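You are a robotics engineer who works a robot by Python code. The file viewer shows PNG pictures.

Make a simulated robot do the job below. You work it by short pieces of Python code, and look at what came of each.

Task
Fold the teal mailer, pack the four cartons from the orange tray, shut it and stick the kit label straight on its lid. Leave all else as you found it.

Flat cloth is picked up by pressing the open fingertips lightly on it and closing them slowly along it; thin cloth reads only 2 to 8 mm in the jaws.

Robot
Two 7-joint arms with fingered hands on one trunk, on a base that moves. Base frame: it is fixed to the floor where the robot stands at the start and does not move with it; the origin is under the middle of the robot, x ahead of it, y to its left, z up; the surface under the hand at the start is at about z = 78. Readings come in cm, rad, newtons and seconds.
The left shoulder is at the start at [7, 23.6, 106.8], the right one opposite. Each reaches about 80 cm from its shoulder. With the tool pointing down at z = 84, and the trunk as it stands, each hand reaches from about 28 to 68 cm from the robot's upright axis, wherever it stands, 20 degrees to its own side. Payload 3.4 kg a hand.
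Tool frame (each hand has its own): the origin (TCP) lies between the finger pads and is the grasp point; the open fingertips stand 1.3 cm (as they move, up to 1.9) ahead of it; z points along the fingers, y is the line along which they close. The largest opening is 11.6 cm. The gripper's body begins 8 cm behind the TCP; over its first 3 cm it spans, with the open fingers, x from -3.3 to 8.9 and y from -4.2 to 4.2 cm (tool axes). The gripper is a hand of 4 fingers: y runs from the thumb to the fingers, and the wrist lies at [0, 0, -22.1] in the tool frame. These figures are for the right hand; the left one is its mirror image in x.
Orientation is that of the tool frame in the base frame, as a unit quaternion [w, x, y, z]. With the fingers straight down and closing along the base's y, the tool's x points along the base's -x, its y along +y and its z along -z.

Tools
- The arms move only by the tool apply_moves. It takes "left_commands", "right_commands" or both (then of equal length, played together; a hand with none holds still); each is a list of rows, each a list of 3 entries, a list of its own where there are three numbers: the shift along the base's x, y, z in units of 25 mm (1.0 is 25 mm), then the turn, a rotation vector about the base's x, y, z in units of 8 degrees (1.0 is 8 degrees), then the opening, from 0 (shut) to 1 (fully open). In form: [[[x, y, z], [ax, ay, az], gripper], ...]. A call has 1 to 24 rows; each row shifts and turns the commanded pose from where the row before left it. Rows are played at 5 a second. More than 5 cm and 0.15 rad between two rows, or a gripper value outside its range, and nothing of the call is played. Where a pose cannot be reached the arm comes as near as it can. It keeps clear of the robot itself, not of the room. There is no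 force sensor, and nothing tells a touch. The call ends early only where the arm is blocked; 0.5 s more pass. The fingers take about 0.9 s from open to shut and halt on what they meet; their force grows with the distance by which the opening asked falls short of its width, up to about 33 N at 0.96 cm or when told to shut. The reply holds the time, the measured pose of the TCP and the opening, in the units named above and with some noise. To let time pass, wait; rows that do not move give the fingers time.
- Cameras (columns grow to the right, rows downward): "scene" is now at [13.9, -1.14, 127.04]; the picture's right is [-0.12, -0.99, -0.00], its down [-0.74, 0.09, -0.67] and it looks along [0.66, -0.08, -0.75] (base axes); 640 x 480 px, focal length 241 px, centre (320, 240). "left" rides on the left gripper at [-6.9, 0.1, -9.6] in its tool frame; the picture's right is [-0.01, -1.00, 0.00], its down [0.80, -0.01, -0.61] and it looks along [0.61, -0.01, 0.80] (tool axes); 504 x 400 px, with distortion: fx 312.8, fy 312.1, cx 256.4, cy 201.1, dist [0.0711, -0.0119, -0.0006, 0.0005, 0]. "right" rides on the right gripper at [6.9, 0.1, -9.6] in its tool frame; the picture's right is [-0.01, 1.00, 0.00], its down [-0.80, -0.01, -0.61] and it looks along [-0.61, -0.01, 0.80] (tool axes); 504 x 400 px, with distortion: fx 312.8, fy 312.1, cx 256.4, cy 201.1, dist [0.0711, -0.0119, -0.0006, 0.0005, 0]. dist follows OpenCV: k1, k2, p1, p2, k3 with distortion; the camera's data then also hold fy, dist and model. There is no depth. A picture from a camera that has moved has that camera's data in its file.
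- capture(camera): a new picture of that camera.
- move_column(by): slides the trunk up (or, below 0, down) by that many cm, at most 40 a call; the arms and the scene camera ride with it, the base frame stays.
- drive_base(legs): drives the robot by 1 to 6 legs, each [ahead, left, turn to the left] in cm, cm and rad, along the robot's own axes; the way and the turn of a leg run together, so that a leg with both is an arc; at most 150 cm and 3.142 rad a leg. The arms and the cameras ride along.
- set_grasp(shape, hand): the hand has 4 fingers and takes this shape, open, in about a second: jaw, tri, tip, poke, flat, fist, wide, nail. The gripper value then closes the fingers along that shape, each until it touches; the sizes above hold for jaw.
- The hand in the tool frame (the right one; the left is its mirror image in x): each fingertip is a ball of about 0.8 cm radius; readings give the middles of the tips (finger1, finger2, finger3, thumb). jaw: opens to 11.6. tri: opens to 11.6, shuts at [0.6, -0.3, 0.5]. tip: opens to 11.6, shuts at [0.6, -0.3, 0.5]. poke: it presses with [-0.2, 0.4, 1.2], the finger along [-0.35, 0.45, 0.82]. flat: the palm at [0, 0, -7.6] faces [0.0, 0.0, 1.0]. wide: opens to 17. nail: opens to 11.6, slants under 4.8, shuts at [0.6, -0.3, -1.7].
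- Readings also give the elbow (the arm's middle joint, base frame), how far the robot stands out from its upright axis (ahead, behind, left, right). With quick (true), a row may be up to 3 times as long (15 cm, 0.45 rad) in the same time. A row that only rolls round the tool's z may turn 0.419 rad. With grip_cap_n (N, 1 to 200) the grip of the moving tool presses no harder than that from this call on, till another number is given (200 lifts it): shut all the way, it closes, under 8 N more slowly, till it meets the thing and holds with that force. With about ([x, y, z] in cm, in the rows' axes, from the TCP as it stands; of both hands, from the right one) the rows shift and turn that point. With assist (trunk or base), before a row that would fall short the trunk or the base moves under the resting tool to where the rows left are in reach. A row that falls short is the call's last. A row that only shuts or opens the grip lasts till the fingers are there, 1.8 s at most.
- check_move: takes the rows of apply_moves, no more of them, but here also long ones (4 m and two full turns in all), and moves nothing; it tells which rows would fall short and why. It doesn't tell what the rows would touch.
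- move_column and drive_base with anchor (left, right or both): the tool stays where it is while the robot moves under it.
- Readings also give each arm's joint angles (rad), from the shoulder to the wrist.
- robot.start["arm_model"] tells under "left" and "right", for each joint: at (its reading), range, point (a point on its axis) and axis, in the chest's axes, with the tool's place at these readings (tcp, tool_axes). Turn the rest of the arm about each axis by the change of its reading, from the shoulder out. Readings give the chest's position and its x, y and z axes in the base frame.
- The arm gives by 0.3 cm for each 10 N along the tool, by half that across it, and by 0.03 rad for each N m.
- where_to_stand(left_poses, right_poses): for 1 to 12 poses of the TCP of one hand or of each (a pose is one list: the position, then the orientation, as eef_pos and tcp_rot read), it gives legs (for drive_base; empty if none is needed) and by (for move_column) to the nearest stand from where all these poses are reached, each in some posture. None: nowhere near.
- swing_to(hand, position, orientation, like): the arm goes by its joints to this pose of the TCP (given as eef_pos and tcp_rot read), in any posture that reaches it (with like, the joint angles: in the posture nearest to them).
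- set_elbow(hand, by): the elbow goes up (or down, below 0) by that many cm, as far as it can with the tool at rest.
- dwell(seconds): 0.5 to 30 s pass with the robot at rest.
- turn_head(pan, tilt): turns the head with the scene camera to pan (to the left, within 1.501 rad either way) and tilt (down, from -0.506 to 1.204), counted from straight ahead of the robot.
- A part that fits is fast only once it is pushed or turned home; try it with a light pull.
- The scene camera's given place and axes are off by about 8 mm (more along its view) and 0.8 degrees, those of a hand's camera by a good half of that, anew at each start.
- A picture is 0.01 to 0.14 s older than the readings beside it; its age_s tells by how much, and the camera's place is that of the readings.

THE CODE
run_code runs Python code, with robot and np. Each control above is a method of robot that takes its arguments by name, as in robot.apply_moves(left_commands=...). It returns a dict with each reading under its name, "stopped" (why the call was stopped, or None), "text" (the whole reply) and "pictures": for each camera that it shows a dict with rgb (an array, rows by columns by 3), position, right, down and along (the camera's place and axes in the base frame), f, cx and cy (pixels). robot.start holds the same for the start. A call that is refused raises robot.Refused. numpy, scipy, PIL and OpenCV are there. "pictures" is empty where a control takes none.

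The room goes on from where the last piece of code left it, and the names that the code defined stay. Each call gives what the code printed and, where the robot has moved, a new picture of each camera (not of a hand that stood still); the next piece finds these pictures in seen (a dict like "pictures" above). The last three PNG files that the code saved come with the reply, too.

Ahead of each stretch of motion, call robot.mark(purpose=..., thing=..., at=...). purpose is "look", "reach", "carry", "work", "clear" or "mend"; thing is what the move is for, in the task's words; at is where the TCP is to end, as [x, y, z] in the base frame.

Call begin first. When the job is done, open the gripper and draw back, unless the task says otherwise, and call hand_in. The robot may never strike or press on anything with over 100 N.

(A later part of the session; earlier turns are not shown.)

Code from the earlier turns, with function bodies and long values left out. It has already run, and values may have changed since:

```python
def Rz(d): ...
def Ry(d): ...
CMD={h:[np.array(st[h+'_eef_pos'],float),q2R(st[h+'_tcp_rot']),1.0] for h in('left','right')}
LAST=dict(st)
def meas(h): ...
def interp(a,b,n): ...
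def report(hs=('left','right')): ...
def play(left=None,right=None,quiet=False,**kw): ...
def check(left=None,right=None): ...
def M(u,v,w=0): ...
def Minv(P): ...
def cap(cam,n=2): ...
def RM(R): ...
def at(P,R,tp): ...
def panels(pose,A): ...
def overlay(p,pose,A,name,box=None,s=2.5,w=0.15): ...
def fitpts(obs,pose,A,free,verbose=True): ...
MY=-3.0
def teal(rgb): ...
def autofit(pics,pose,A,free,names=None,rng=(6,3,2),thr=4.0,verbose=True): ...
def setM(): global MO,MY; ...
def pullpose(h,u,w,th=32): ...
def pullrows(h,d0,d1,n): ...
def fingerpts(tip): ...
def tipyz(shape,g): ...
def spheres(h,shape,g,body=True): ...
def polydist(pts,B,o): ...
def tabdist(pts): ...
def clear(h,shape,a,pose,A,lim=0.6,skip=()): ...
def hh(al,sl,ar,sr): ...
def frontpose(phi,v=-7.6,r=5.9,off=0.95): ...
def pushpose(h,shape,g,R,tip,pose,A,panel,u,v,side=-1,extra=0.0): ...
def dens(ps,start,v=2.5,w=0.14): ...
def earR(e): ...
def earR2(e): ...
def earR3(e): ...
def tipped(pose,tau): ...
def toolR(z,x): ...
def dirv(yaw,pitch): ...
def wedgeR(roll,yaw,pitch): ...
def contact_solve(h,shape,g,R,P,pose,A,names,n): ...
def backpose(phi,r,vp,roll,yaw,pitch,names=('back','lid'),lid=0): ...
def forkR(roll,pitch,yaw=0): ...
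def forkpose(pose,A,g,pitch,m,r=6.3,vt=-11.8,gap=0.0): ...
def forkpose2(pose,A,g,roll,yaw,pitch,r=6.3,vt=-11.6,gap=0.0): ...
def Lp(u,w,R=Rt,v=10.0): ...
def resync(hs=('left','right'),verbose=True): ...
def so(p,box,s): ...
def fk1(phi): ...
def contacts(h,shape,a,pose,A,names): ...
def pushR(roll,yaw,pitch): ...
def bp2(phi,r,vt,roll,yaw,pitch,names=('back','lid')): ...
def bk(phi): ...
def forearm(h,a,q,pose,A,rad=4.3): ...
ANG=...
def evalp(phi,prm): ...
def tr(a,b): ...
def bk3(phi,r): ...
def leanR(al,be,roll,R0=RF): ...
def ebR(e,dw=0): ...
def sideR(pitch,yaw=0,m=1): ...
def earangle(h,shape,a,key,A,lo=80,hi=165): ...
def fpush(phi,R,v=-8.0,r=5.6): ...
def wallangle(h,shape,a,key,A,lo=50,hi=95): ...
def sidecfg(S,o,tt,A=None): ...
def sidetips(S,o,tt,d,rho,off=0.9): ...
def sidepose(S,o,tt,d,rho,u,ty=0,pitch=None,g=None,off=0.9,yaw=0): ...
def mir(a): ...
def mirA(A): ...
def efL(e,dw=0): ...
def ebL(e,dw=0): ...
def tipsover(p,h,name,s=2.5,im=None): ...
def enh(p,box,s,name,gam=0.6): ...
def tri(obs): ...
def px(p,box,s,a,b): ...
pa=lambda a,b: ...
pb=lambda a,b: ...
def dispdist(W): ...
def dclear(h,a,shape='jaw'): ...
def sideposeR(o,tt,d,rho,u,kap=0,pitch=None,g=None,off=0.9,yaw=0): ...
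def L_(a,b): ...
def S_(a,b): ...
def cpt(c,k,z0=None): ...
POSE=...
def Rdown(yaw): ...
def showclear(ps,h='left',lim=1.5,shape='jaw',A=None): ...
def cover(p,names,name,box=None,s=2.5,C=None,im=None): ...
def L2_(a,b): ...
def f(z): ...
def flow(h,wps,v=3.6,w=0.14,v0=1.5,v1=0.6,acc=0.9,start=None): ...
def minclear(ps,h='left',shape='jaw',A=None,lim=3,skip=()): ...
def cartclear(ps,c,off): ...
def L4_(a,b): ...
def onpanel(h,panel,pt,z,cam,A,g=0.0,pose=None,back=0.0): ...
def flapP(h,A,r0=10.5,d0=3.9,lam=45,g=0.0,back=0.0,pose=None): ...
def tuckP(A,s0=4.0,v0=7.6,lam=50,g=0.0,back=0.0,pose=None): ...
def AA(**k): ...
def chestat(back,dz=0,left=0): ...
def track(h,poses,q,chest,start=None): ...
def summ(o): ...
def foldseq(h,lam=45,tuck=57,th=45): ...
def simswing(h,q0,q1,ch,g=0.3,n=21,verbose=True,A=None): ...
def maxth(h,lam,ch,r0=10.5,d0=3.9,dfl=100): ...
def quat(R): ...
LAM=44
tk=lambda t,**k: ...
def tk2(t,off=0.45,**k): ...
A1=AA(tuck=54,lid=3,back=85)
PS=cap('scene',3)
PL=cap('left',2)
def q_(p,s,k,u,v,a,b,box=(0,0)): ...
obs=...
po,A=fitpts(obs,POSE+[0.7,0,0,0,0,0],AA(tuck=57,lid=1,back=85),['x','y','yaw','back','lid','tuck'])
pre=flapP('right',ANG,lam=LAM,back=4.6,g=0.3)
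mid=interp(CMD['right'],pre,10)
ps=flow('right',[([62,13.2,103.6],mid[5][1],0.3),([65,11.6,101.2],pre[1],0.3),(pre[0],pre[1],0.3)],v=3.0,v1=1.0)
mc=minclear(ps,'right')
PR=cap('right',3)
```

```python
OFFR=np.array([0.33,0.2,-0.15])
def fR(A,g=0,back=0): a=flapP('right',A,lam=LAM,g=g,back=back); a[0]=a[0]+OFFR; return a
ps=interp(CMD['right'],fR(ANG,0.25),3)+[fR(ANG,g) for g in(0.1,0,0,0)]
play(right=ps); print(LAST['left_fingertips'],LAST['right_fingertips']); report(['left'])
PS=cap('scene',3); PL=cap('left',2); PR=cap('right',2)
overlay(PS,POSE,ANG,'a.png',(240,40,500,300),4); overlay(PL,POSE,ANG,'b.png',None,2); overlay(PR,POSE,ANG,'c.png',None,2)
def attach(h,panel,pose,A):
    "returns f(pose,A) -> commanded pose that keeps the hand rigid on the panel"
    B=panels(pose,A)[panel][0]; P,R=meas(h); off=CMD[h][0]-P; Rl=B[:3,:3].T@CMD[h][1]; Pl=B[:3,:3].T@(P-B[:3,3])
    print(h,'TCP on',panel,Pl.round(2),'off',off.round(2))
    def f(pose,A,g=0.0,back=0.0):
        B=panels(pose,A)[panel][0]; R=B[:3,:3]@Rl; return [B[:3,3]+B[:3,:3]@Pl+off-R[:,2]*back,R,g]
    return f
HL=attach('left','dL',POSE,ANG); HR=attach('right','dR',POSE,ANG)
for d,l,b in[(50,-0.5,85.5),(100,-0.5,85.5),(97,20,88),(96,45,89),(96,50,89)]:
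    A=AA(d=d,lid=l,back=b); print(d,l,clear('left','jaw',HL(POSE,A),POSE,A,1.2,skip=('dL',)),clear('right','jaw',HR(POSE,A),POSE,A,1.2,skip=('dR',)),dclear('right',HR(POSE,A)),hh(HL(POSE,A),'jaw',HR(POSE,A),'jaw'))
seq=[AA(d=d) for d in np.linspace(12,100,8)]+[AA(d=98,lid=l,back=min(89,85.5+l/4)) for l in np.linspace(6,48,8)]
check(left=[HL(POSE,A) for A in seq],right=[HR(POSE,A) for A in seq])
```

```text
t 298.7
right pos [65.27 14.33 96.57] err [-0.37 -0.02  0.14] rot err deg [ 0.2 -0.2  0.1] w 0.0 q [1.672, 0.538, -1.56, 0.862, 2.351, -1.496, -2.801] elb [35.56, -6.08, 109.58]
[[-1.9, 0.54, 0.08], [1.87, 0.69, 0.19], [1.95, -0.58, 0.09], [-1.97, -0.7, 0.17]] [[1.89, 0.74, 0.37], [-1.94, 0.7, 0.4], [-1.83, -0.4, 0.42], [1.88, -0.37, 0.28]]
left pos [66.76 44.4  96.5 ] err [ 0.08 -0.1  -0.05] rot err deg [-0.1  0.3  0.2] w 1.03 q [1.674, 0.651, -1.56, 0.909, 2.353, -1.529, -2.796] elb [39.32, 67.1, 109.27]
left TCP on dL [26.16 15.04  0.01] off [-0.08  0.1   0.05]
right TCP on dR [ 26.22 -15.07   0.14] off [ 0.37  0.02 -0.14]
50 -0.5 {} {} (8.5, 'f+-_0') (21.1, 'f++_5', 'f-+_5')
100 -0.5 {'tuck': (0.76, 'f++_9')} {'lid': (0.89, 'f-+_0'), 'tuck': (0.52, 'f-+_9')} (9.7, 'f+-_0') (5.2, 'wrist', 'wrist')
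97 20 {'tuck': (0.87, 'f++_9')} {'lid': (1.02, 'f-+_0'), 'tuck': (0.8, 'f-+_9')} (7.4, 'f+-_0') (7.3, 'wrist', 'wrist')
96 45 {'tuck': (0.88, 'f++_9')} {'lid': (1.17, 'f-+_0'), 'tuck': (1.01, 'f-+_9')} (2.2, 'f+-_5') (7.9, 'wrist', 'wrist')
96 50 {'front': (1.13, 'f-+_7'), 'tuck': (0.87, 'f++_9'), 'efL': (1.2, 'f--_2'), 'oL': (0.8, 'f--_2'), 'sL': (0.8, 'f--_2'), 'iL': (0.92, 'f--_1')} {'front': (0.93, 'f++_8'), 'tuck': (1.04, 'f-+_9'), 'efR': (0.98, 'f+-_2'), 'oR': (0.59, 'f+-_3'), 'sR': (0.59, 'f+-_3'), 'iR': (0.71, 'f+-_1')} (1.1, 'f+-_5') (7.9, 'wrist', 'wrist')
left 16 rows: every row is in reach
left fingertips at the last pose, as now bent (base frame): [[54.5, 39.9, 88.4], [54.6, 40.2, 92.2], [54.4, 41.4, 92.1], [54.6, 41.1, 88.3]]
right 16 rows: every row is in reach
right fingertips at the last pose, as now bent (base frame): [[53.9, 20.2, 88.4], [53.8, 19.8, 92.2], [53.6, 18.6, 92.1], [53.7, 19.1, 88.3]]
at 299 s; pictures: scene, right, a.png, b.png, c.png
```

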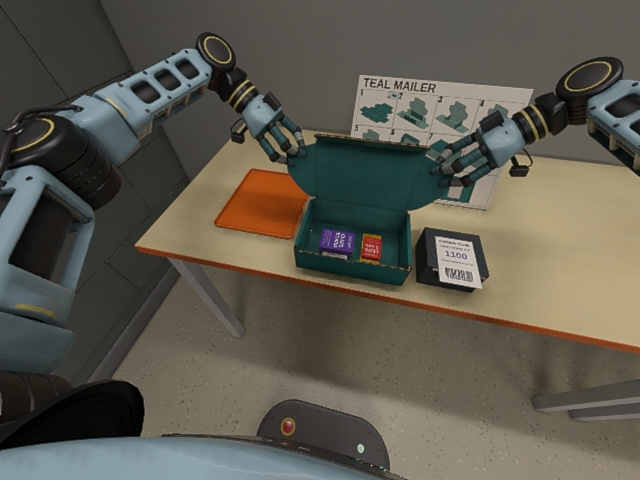

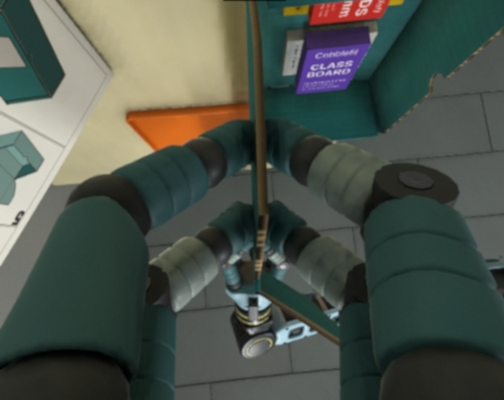

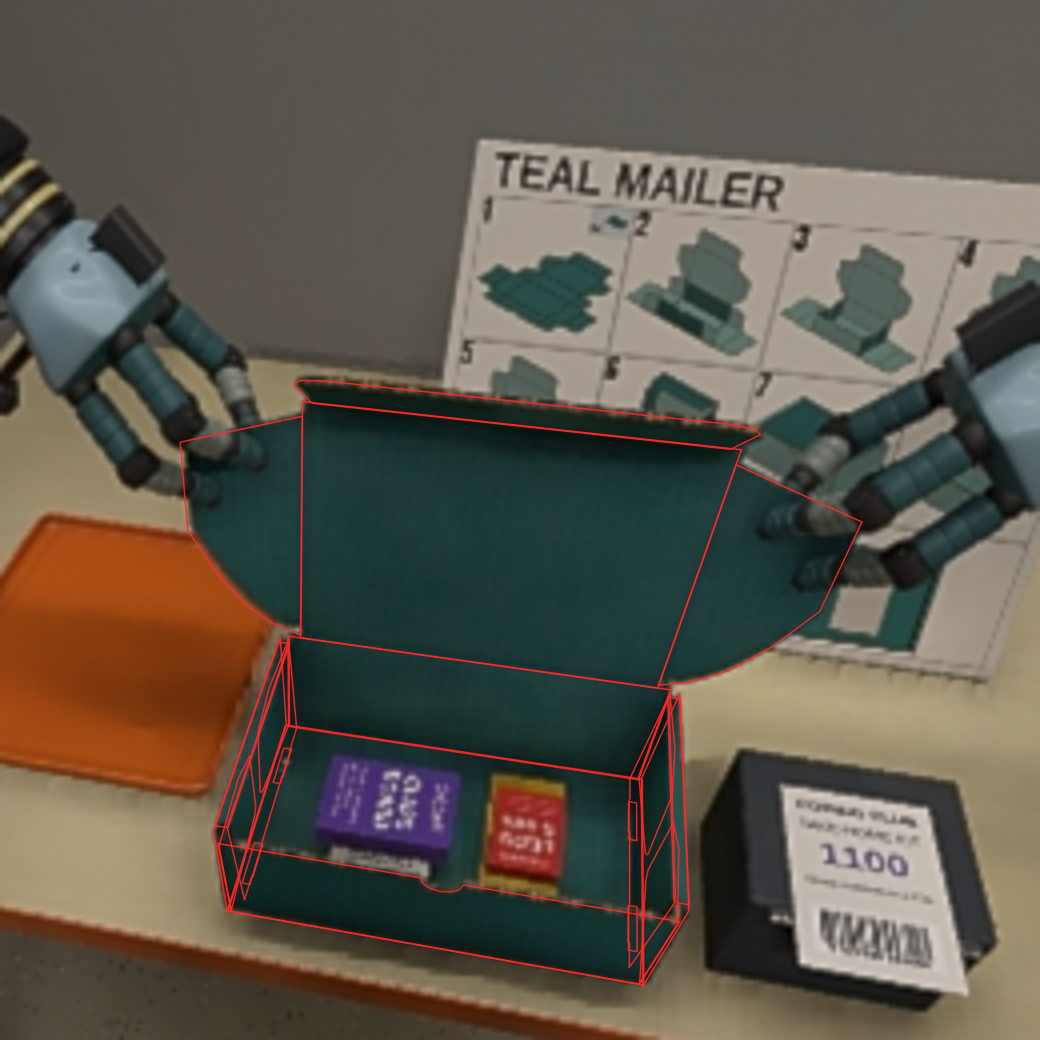

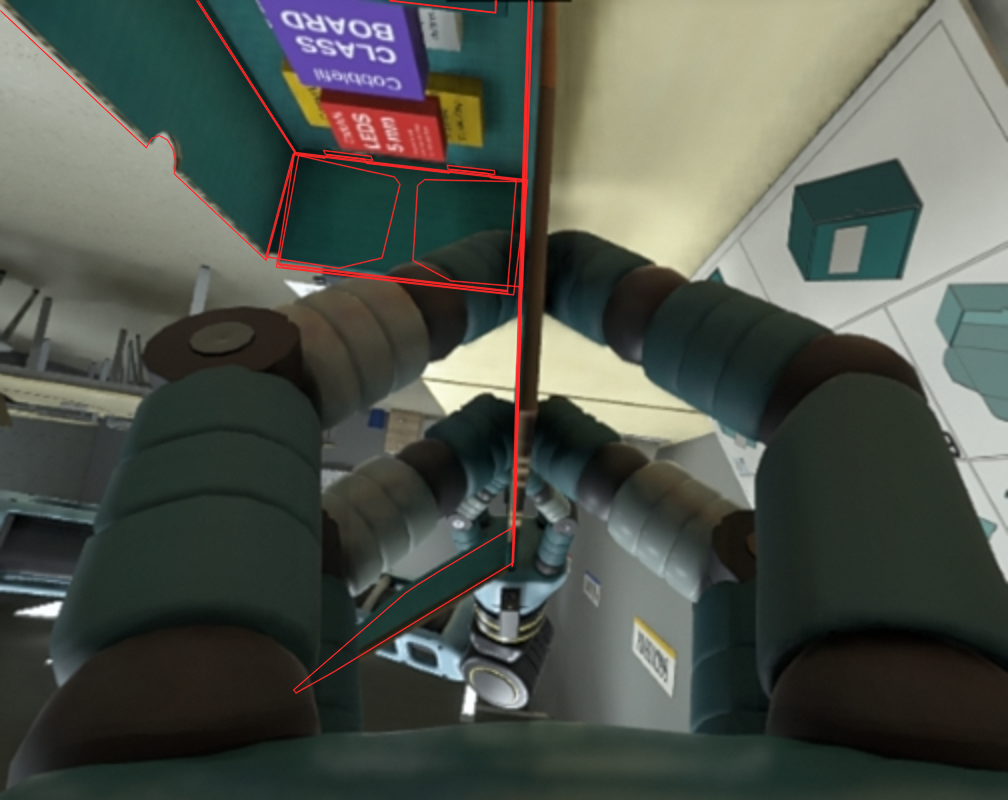

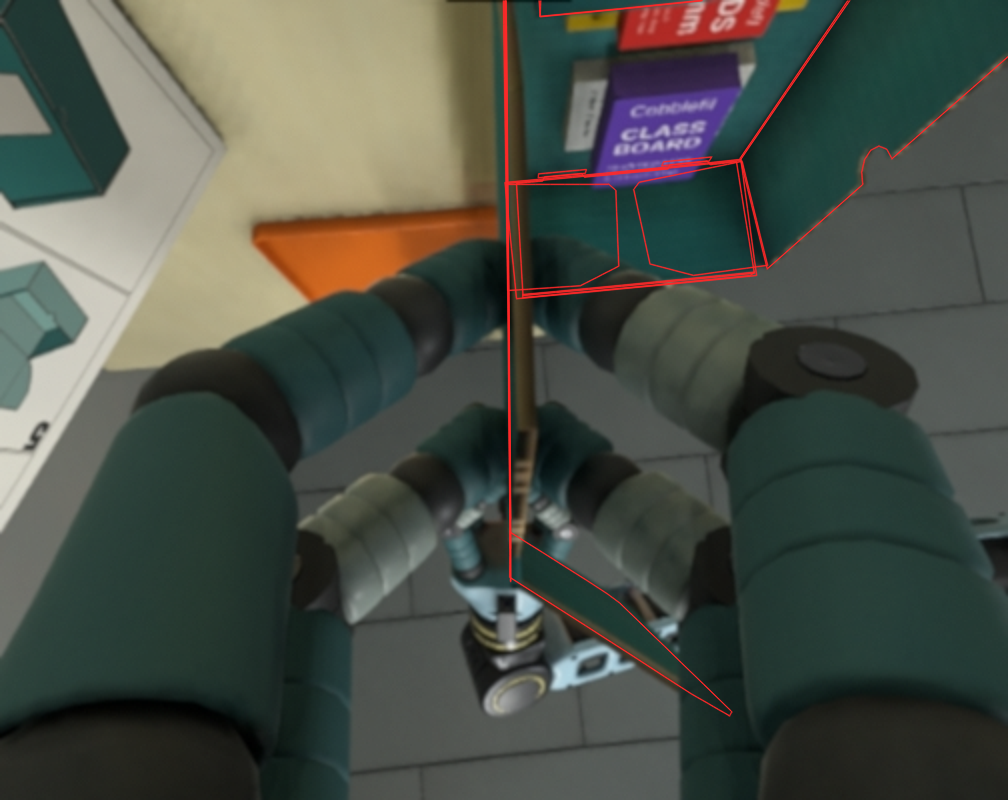

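```python
robot.mark(purpose='work',thing='dust flaps of the teal mailer',at=HR(POSE,AA(d=98))[0].tolist())
seq=[AA(d=d) for d in np.linspace(7,98,14)]
play(left=[HL(POSE,A) for A in seq],right=[HR(POSE,A) for A in seq]); print(LAST['left_fingertips'],LAST['right_fingertips'])
PS=cap('scene',3); PL=cap('left',2); PR=cap('right',2); A=AA(d=95)
overlay(PS,POSE,A,'a.png',(240,40,500,300),4); overlay(PL,POSE,A,'b.png',None,2); overlay(PR,POSE,A,'c.png',None,2)
```

```text
t 302.3
left pos [62.5  40.04 96.9 ] err [ 0.11 -0.13 -0.01] rot err deg [0.4 0.1 0. ] w 1.02 q [2.066, 0.651, -1.88, 1.946, 1.25, -1.335, -0.073] elb [37.02, 67.43, 117.01]
right pos [61.36 19.07 96.86] err [-0.53 -0.13  0.08] rot err deg [-0.1 -0.1  0.2] w 0.0 q [2.128, 0.483, -1.944, 1.855, 1.318, -1.271, -0.051] elb [32.71, -4.5, 119.52]
[[-1.94, 0.35, 0.05], [1.93, 0.52, 0.13], [1.95, -0.58, 0.09], [-1.76, -0.79, 0.21]] [[1.89, 0.74, 0.37], [-1.94, 0.7, 0.4], [-1.83, -0.4, 0.42], [1.88, -0.37, 0.28]]
at 302 s; pictures: scene, right, left, a.png, b.png, c.png
```

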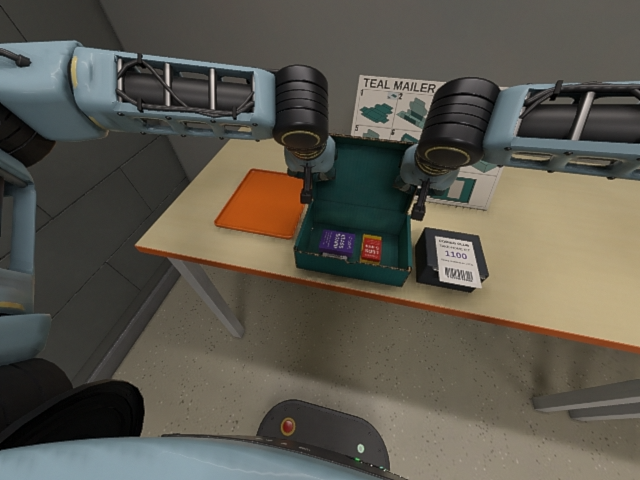

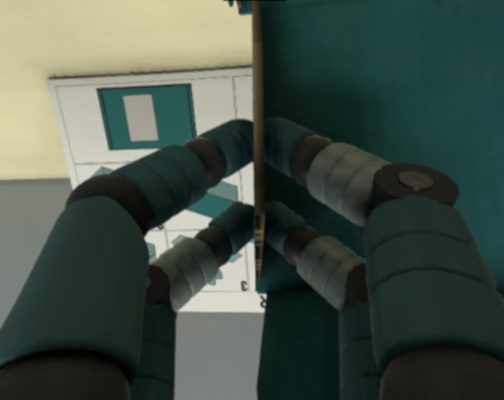

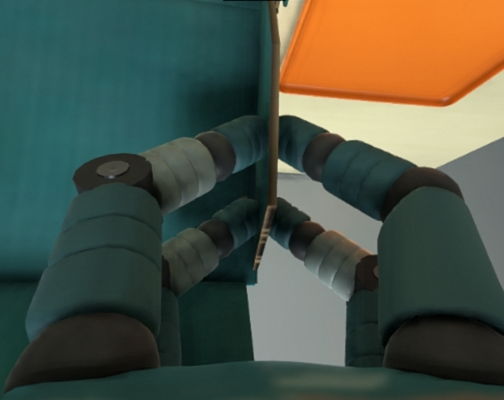

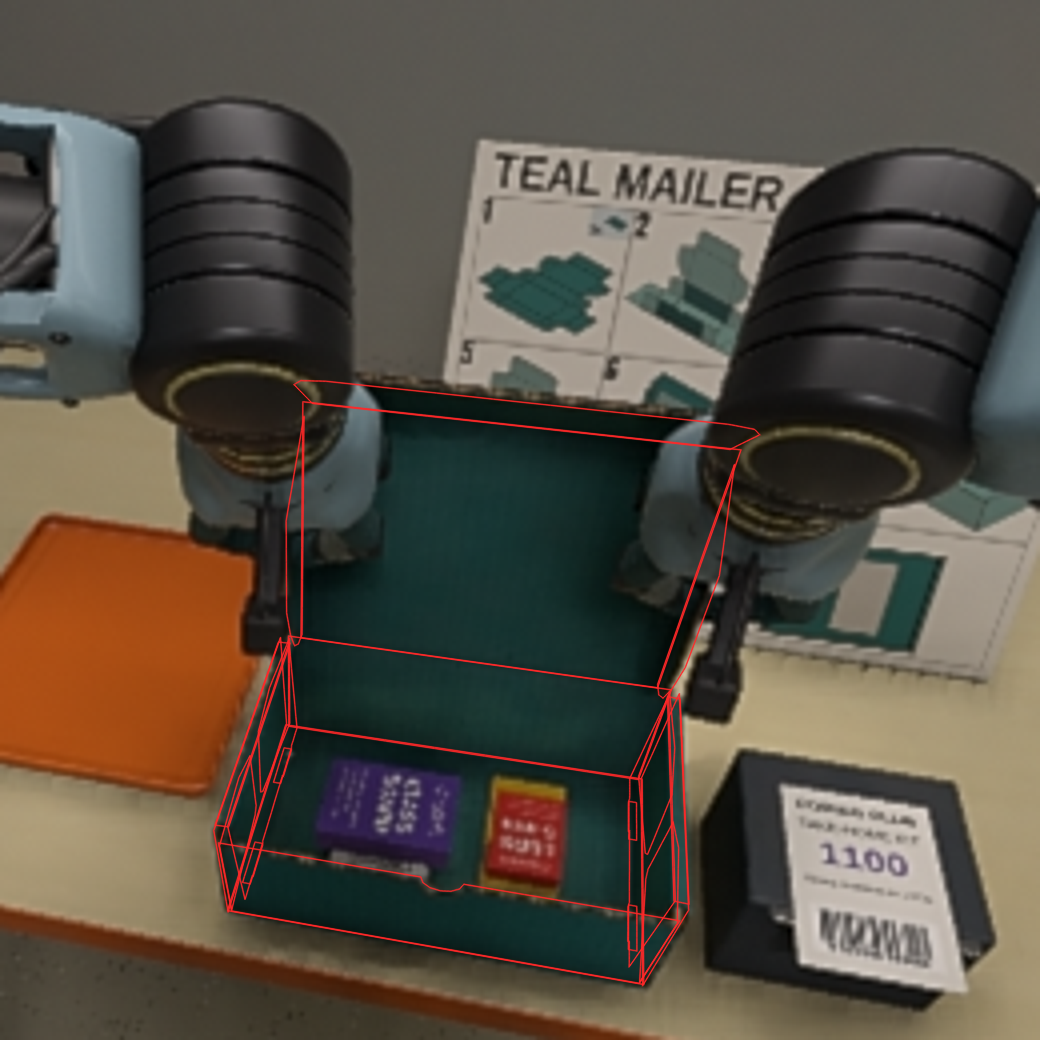

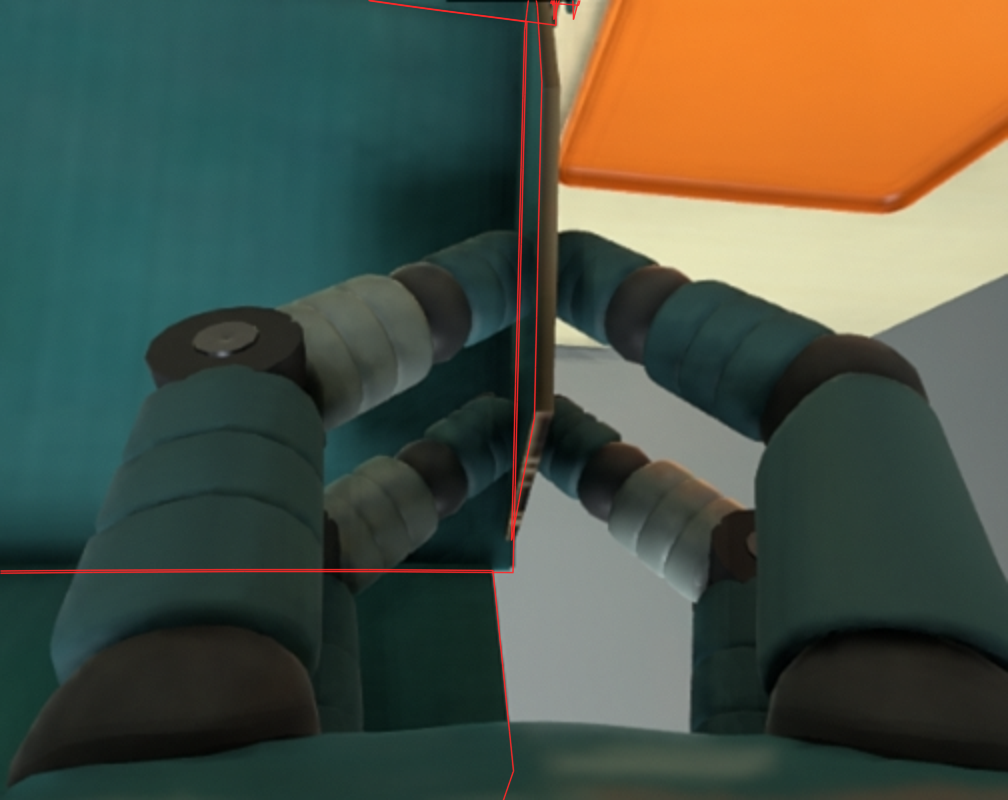

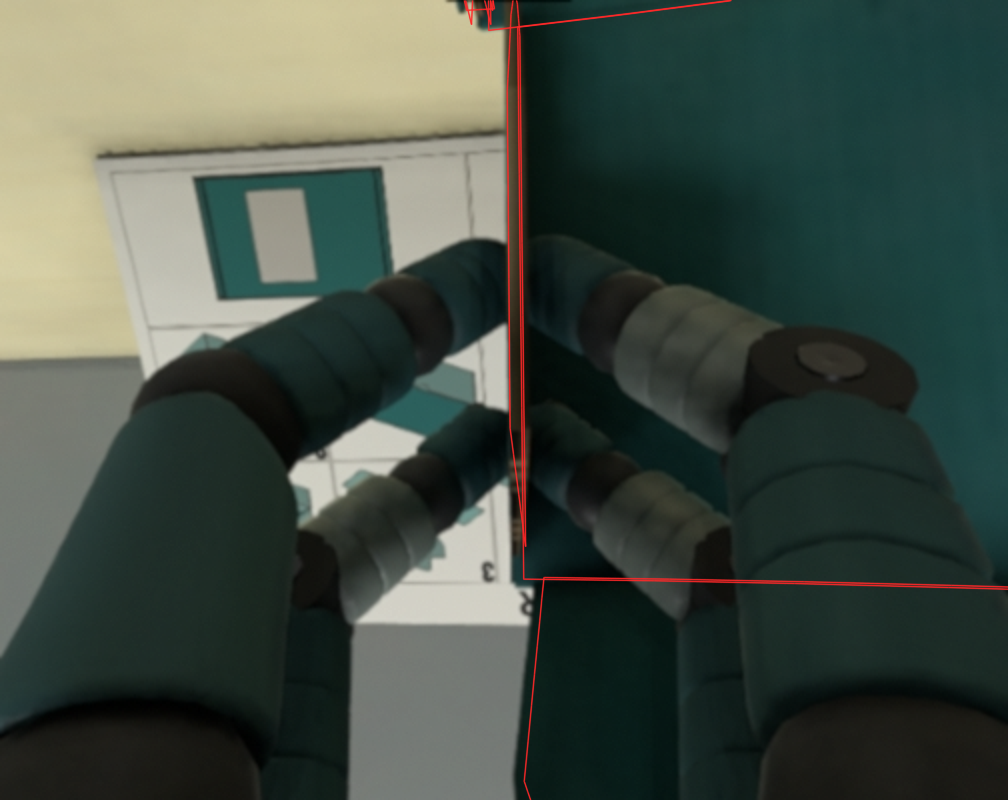

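```python
robot.mark(purpose='work',thing='lid of the teal mailer',at=HR(POSE,AA(d=97,lid=47,back=89))[0].tolist())
def Aat(l): return AA(dL=98+min(1,max(l,0)/8)*1.0,dR=98-min(1,max(l,0)/8)*1.5,lid=l,back=min(88.5,85.5+l/4))
seq=[Aat(l) for l in np.linspace(3.5,30,7)]
play(left=[HL(POSE,A) for A in seq],right=[HR(POSE,A) for A in seq]); print(LAST['left_fingertips'],LAST['right_fingertips'])
PS=cap('scene',3); PL=cap('left',2); PR=cap('right',2); A=AA(d=95,lid=30,back=88.5)
overlay(PS,POSE,A,'a.png',(240,80,500,340),4); overlay(PL,POSE,A,'b.png',None,2); overlay(PR,POSE,A,'c.png',None,2)
```

```text
t 304.2
left pos [56.51 40.36 93.24] err [ 0.12 -0.02 -0.16] rot err deg [ 0.3  0.1 -0.4] w 1.02 q [1.96, 0.599, -2.169, 2.419, 0.347, -1.665, 0.627] elb [38.68, 66.13, 114.46]
right pos [55.35 19.23 93.42] err [-0.48 -0.14  0.17] rot err deg [-0.4  0.1  0.2] w 0.0 q [2.049, 0.422, -2.208, 2.351, 0.436, -1.6, 0.695] elb [34.45, -3.71, 117.1]
[[-1.94, 0.35, 0.05], [1.93, 0.52, 0.13], [1.95, -0.58, 0.09], [-1.76, -0.79, 0.21]] [[1.89, 0.74, 0.37], [-1.94, 0.7, 0.4], [-1.83, -0.4, 0.42], [1.9, -0.41, 0.29]]
at 304 s; pictures: scene, right, left, a.png, b.png, c.png
```

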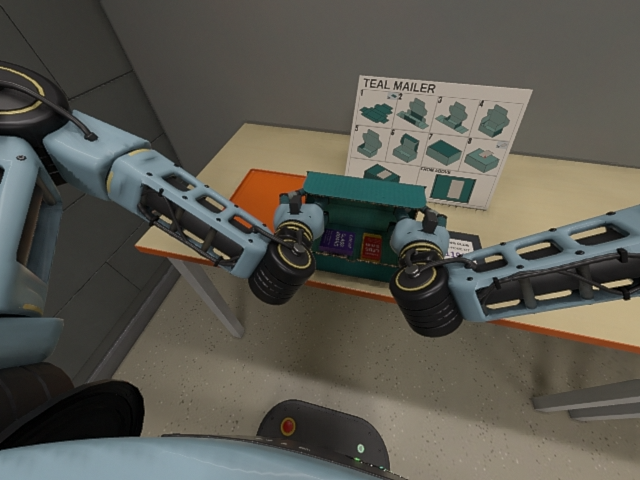

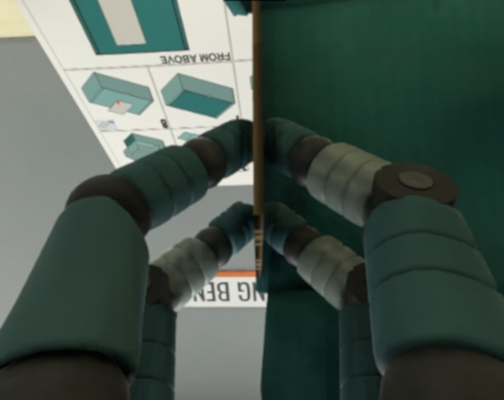

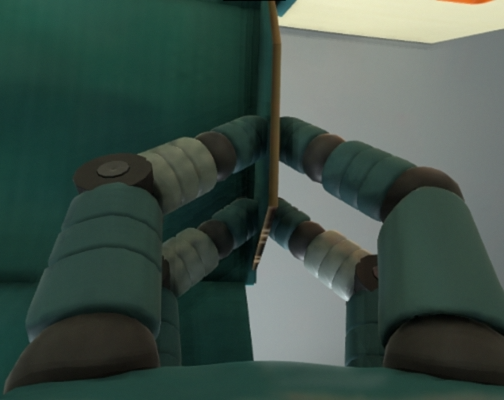

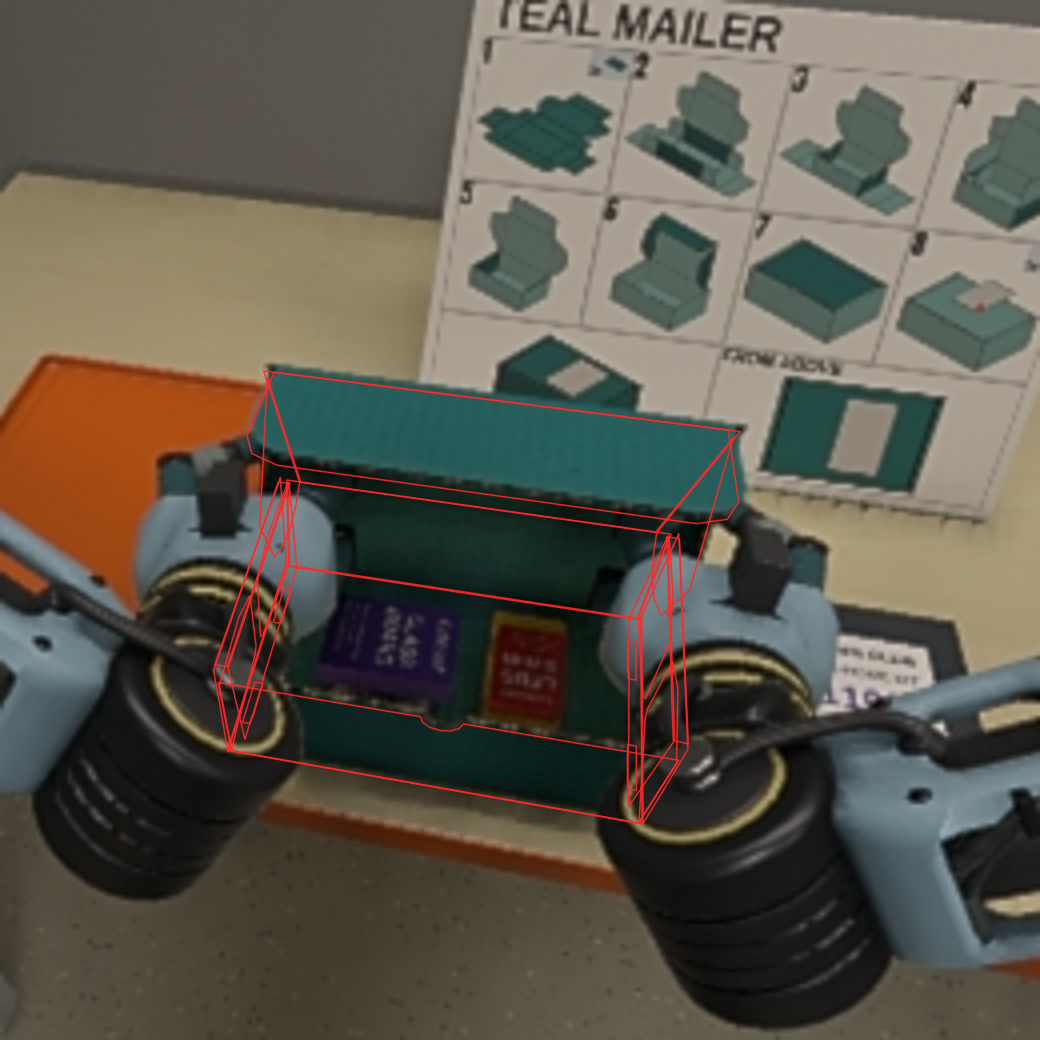

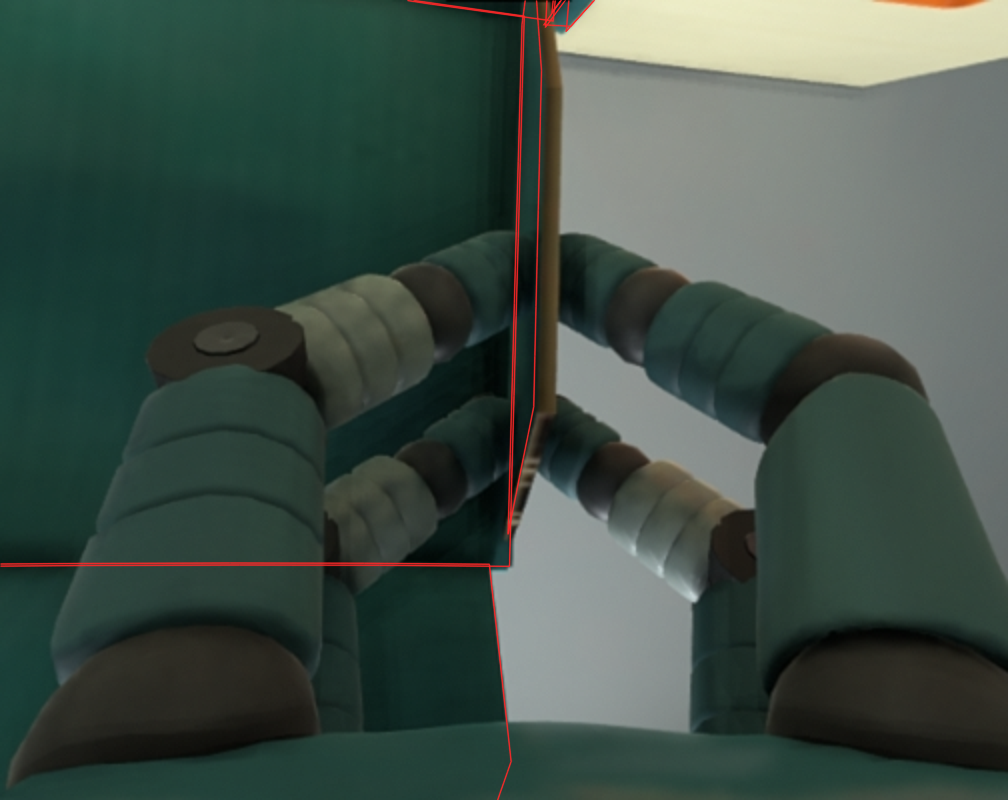

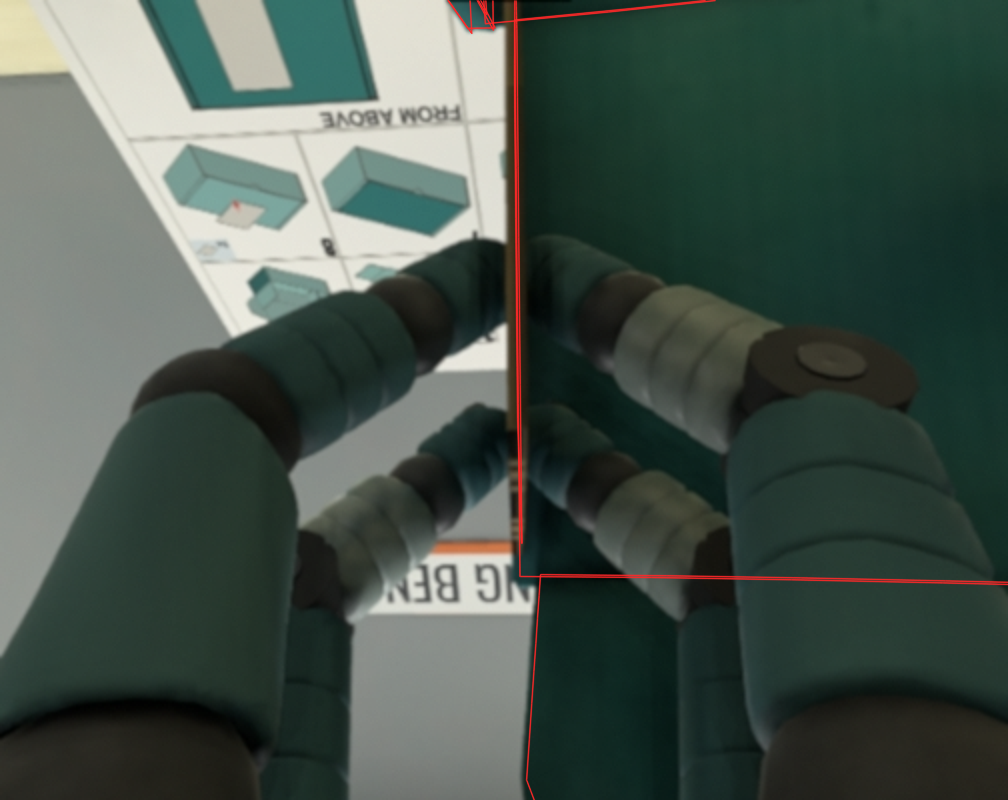

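```python
seq=[Aat(l) for l in np.linspace(34,48,5)]
check(left=[HL(POSE,A) for A in seq],right=[HR(POSE,A) for A in seq])
play(left=[HL(POSE,A) for A in seq],right=[HR(POSE,A) for A in seq]); print(LAST['left_fingertips'],LAST['right_fingertips'],LAST['stands out'])
PS=cap('scene',3); PL=cap('left',2); PR=cap('right',2); A=AA(d=95,lid=48,back=88.5)
overlay(PS,POSE,A,'a.png',(240,120,500,380),4); overlay(PL,POSE,A,'b.png',None,2); overlay(PR,POSE,A,'c.png',None,2)
```

```text
left 5 rows: every row is in reach
left fingertips at the last pose, as now bent (base frame): [[54.6, 39.9, 88.5], [54.6, 40.1, 92.3], [54.6, 41.3, 92.1], [54.7, 41.1, 88.4]]
right 5 rows: every row is in reach
right fingertips at the last pose, as now bent (base frame): [[54.0, 20.1, 88.5], [53.9, 19.8, 92.3], [53.8, 18.6, 92.2], [53.7, 18.9, 88.4]]
t 305.8
left pos [54.45 40.6  90.28] err [-0.03  0.14 -0.07] rot err deg [ 0.2  0.1 -0. ] w 1.03 q [1.742, 0.422, -2.37, 2.344, -0.11, -2.009, 0.801] elb [41.27, 61.82, 108.71]
right pos [53.41 19.23 90.33] err [-0.5  -0.23  0.14] rot err deg [-0.4 -0.1  0.4] w 0.0 q [1.861, 0.201, -2.421, 2.285, 0.079, -1.972, 0.932] elb [37.78, 1.73, 112.36]
[[-1.94, 0.35, 0.05], [1.93, 0.52, 0.13], [1.95, -0.58, 0.09], [-1.97, -0.81, 0.22]] [[1.89, 0.74, 0.37], [-1.94, 0.7, 0.4], [-1.83, -0.4, 0.42], [1.9, -0.41, 0.29]] [49.5, 26.3, 40.1, 34.5]
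at 306 s; pictures: scene, right, left, a.png, b.png, c.png
```

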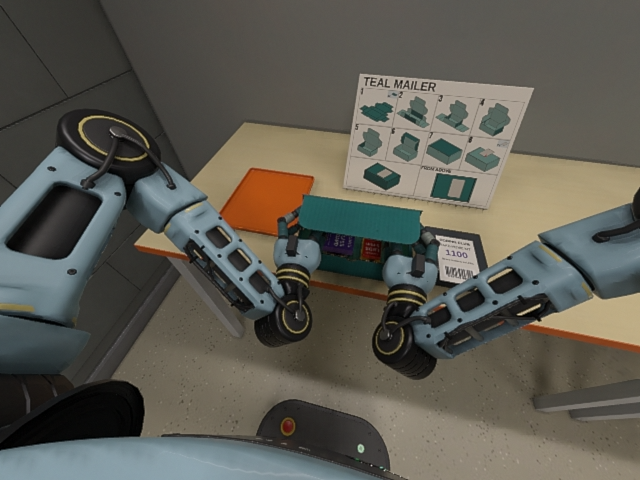

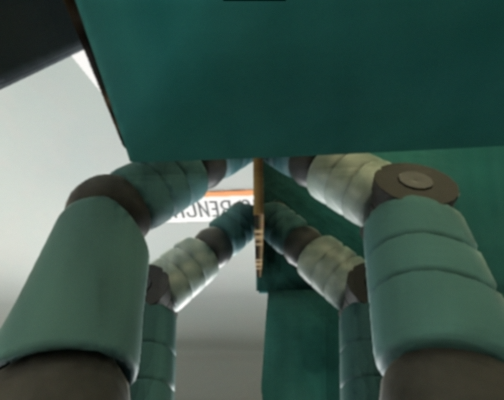

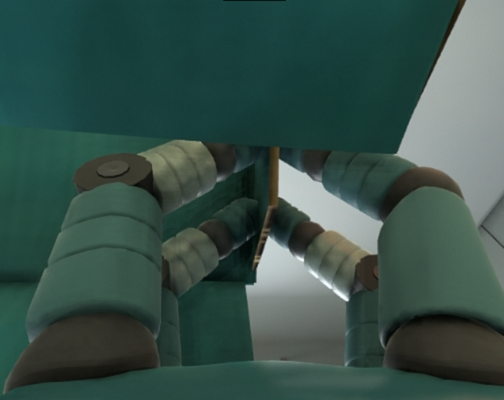

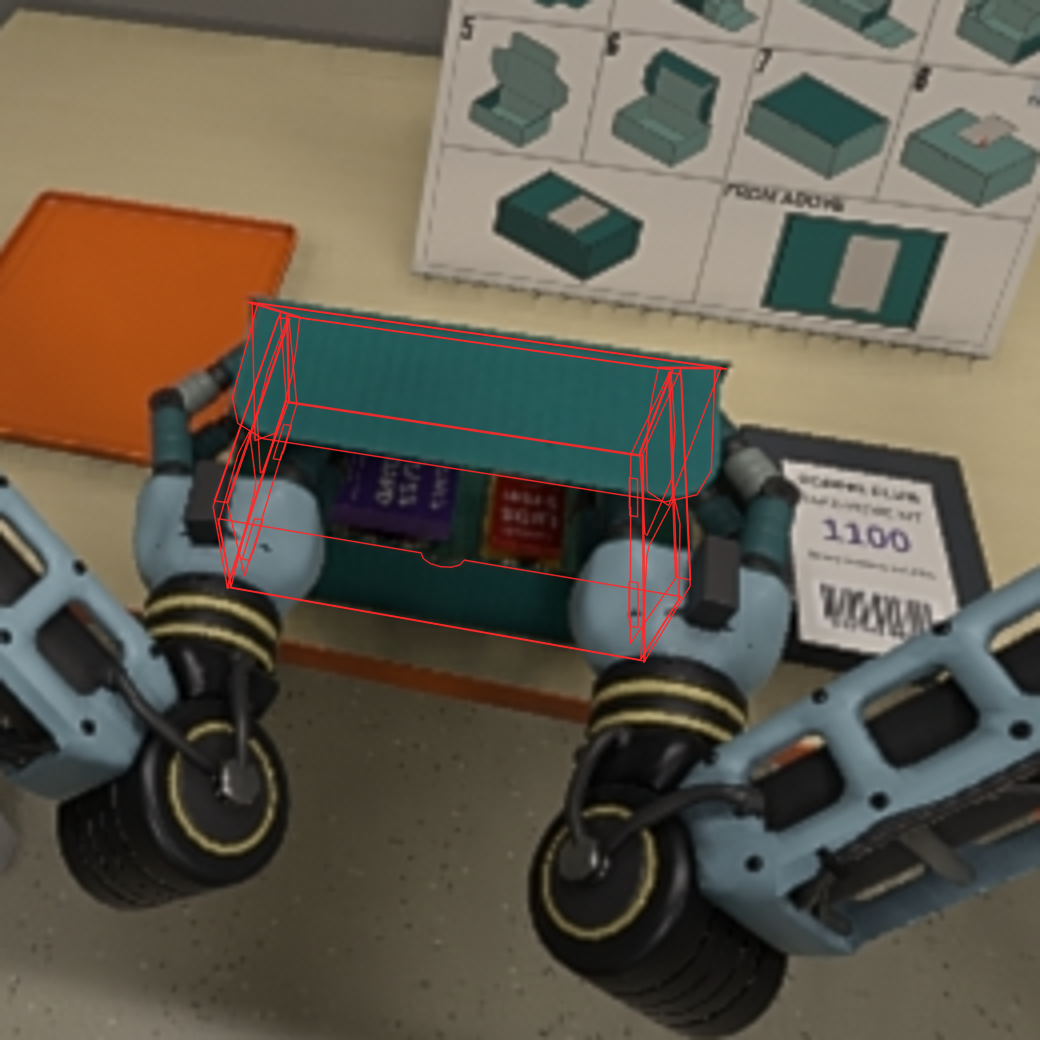

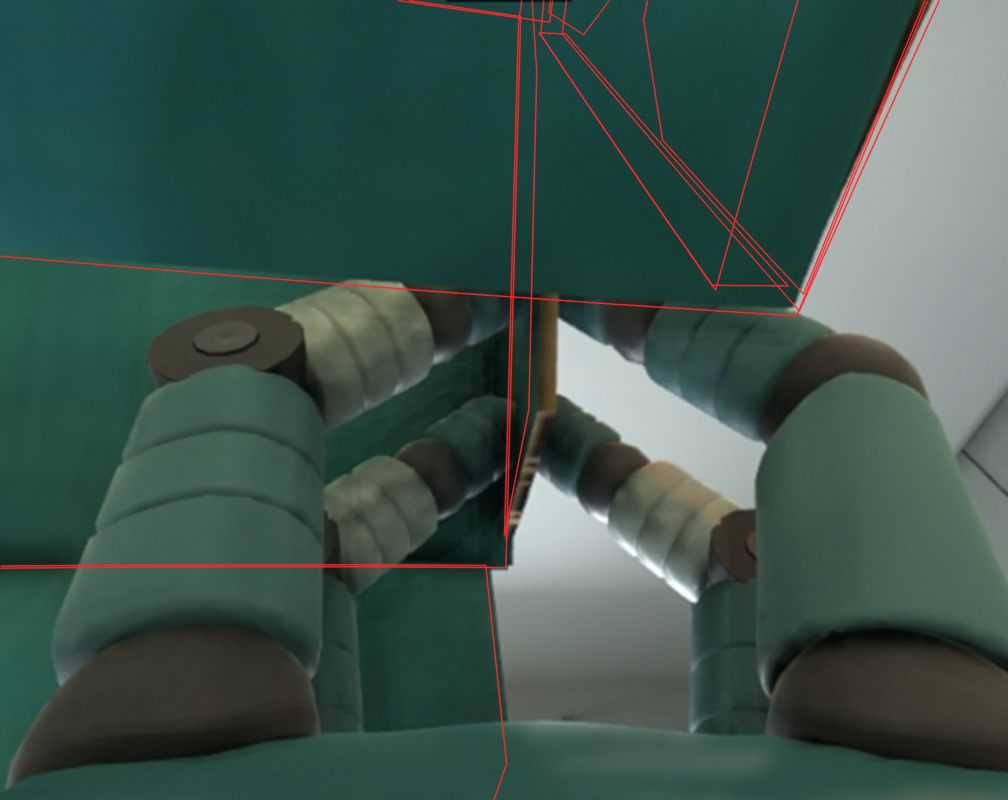

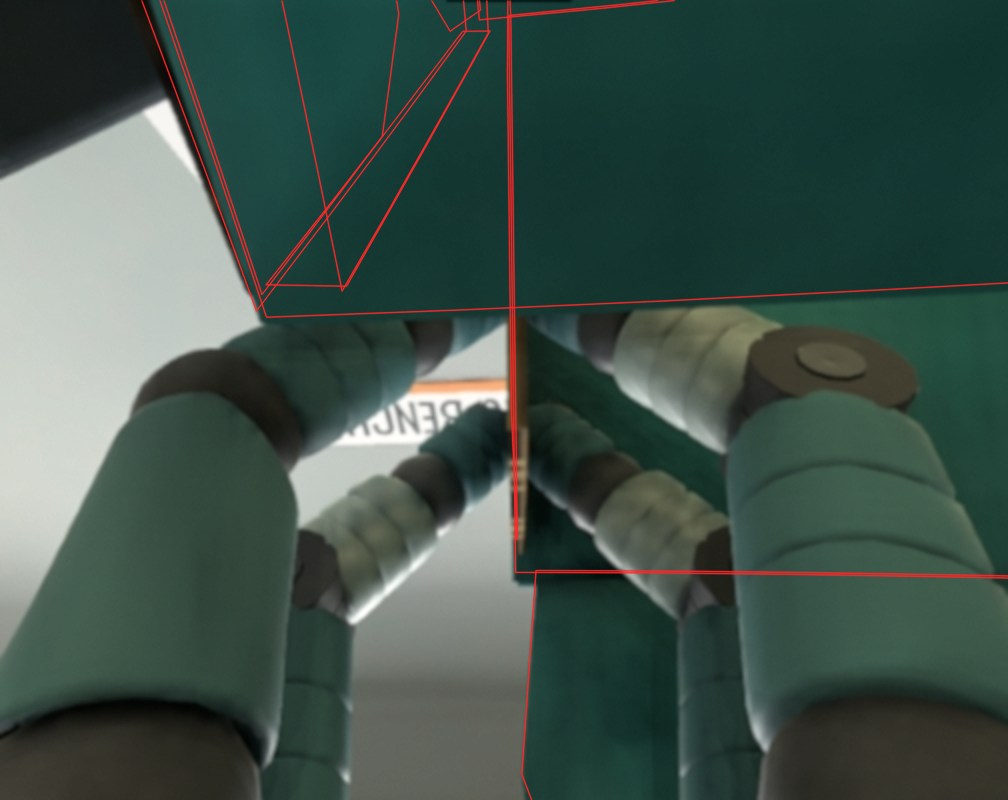

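```python
ANG.update(back=88.5,lid=47,dL=91,dR=89,tuck=58)
POSE[0]=56.7; setM()
OFF={'right':CMD['right'][0]-meas('right')[0],'left':CMD['left'][0]-meas('left')[0]}; print(OFF)
def act(h,ps): return [[a[0]-OFF[h],a[1],a[2]] for a in ps]
def cmdd(h,ps): return [[a[0]+OFF[h],a[1],a[2]] for a in ps]
def sideR_(be): # right hand, jaw in the u-w plane, wrist leaning to the robot by be, camera outside
    b=np.radians(be); return RM(toolR([np.sin(b),0,-np.cos(b)],[0,-1,0]))
print(sideR_(30).round(2))
def ballon(panel,uf,v,A,gap=0.0):
    B=panels(POSE,A)[panel][0]; return (B@[uf,v,0.1-0.87-gap,1])[:3]
def pusher(A,be,g,s=4.5,v=1.0,gap=0.0):
    R=sideR_(be); ynear=-np.sign((Rz(-MY)@R)[0,1])*(11.6*g/2+0.8)
    return [at(ballon('tuck',30.38+s,v,A,gap),R,[0,ynear,0.5]),R,g]
a0=act('right',[CMD['right']])[0]; z=a0[1][:,2]
ret=[a0[0]-3.6*z+Rz(MY)@[0,-0.5,0.1],Rz(7)@RM(Ry(3))@Rz(-MY)@a0[1],0.25]
out=[ret[0]+Rz(MY)@[-1.5,-6.0,2.5],Rz(14)@RM(Ry(16))@Rz(-MY)@a0[1],0.3]
tg=pusher(ANG,15,0.36,gap=0.3); tg2=pusher(ANG,15,0.36,gap=3.0)
mid=interp(out,tg2,10)
up=[M(-10,-15.5,23),mid[5][1],0.36]
ps=[[a0[0],a0[1],0.25]]+flow('right',[ret,out,up,[M(-7,-7,25.5),mid[8][1],0.36],tg2,tg],v=3.5,v0=0.8,start=[a0[0],a0[1],0.25])
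print(len(ps),minclear(ps,'right',lim=2),min(dclear('right',a)[0] for a in ps),min(hh(CMD['left'],'jaw',a,'jaw')[0] for a in ps))
for a in ps[:9]: print(Minv(a[0]).round(1),clear('right','jaw',a,POSE,ANG,1.0))
check(right=cmdd('right',ps))
```

```text
{'right': array([ 0.501,  0.225, -0.143]), 'left': array([ 0.026, -0.137,  0.074])}
[[-0.05 -0.87  0.5 ]
 [-1.    0.04 -0.02]
 [ 0.   -0.5  -0.87]]
22 {'front': (1.89, 'f++_7', 0), 'lid': (0.93, 'f--_0', 21), 'tuck': (0.25, 'f-+_3', 3), 'efR': (1.83, 'f+-_0', 1), 'oR': (1.41, 'f+-_0', 0), 'sR': (1.41, 'f+-_0', 0), 'iR': (1.66, 'f+-_0', 0), 'dR': (0.82, 'f+-_0', 0)} 1.3 3.6
[ -2.8 -10.7  12.3] {'dR': (0.82, 'f+-_0')}
[ -4.  -10.8  12.3] {'tuck': (0.98, 'f-+_7'), 'dR': (0.86, 'f+-_0')}
[ -6.1 -10.9  12.4] {'tuck': (0.83, 'f-+_5')}
[ -7.2 -12.9  13. ] {'tuck': (0.25, 'f-+_3'), 'dR': (0.98, 'f++_0')}
[ -7.7 -16.   14.2] {}
[ -8.1 -16.9  15.5] {}
[ -8.6 -16.9  16.7] {}
[ -8.9 -16.8  17.8] {}
[ -9.3 -16.7  18.9] {}
right 22 rows: right hand would fall short: row 4, 5, 6, 7, 8, 9, 10, 11, 12, 13, 14 (row 4: joint 4 at its end (1 is at the shoulder); short by 1.0 cm and 0.052 rad; another posture of the arm reaches the last pose; with assist the robot looks for a place from which the rows are in reach)
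right fingertips at the last pose, as now bent (base frame): [[51.4, 29.2, 97.1], [51.5, 33.0, 97.1], [52.7, 32.9, 97.4], [52.5, 29.1, 97.5]]
at 306 s; pictures: scene
```

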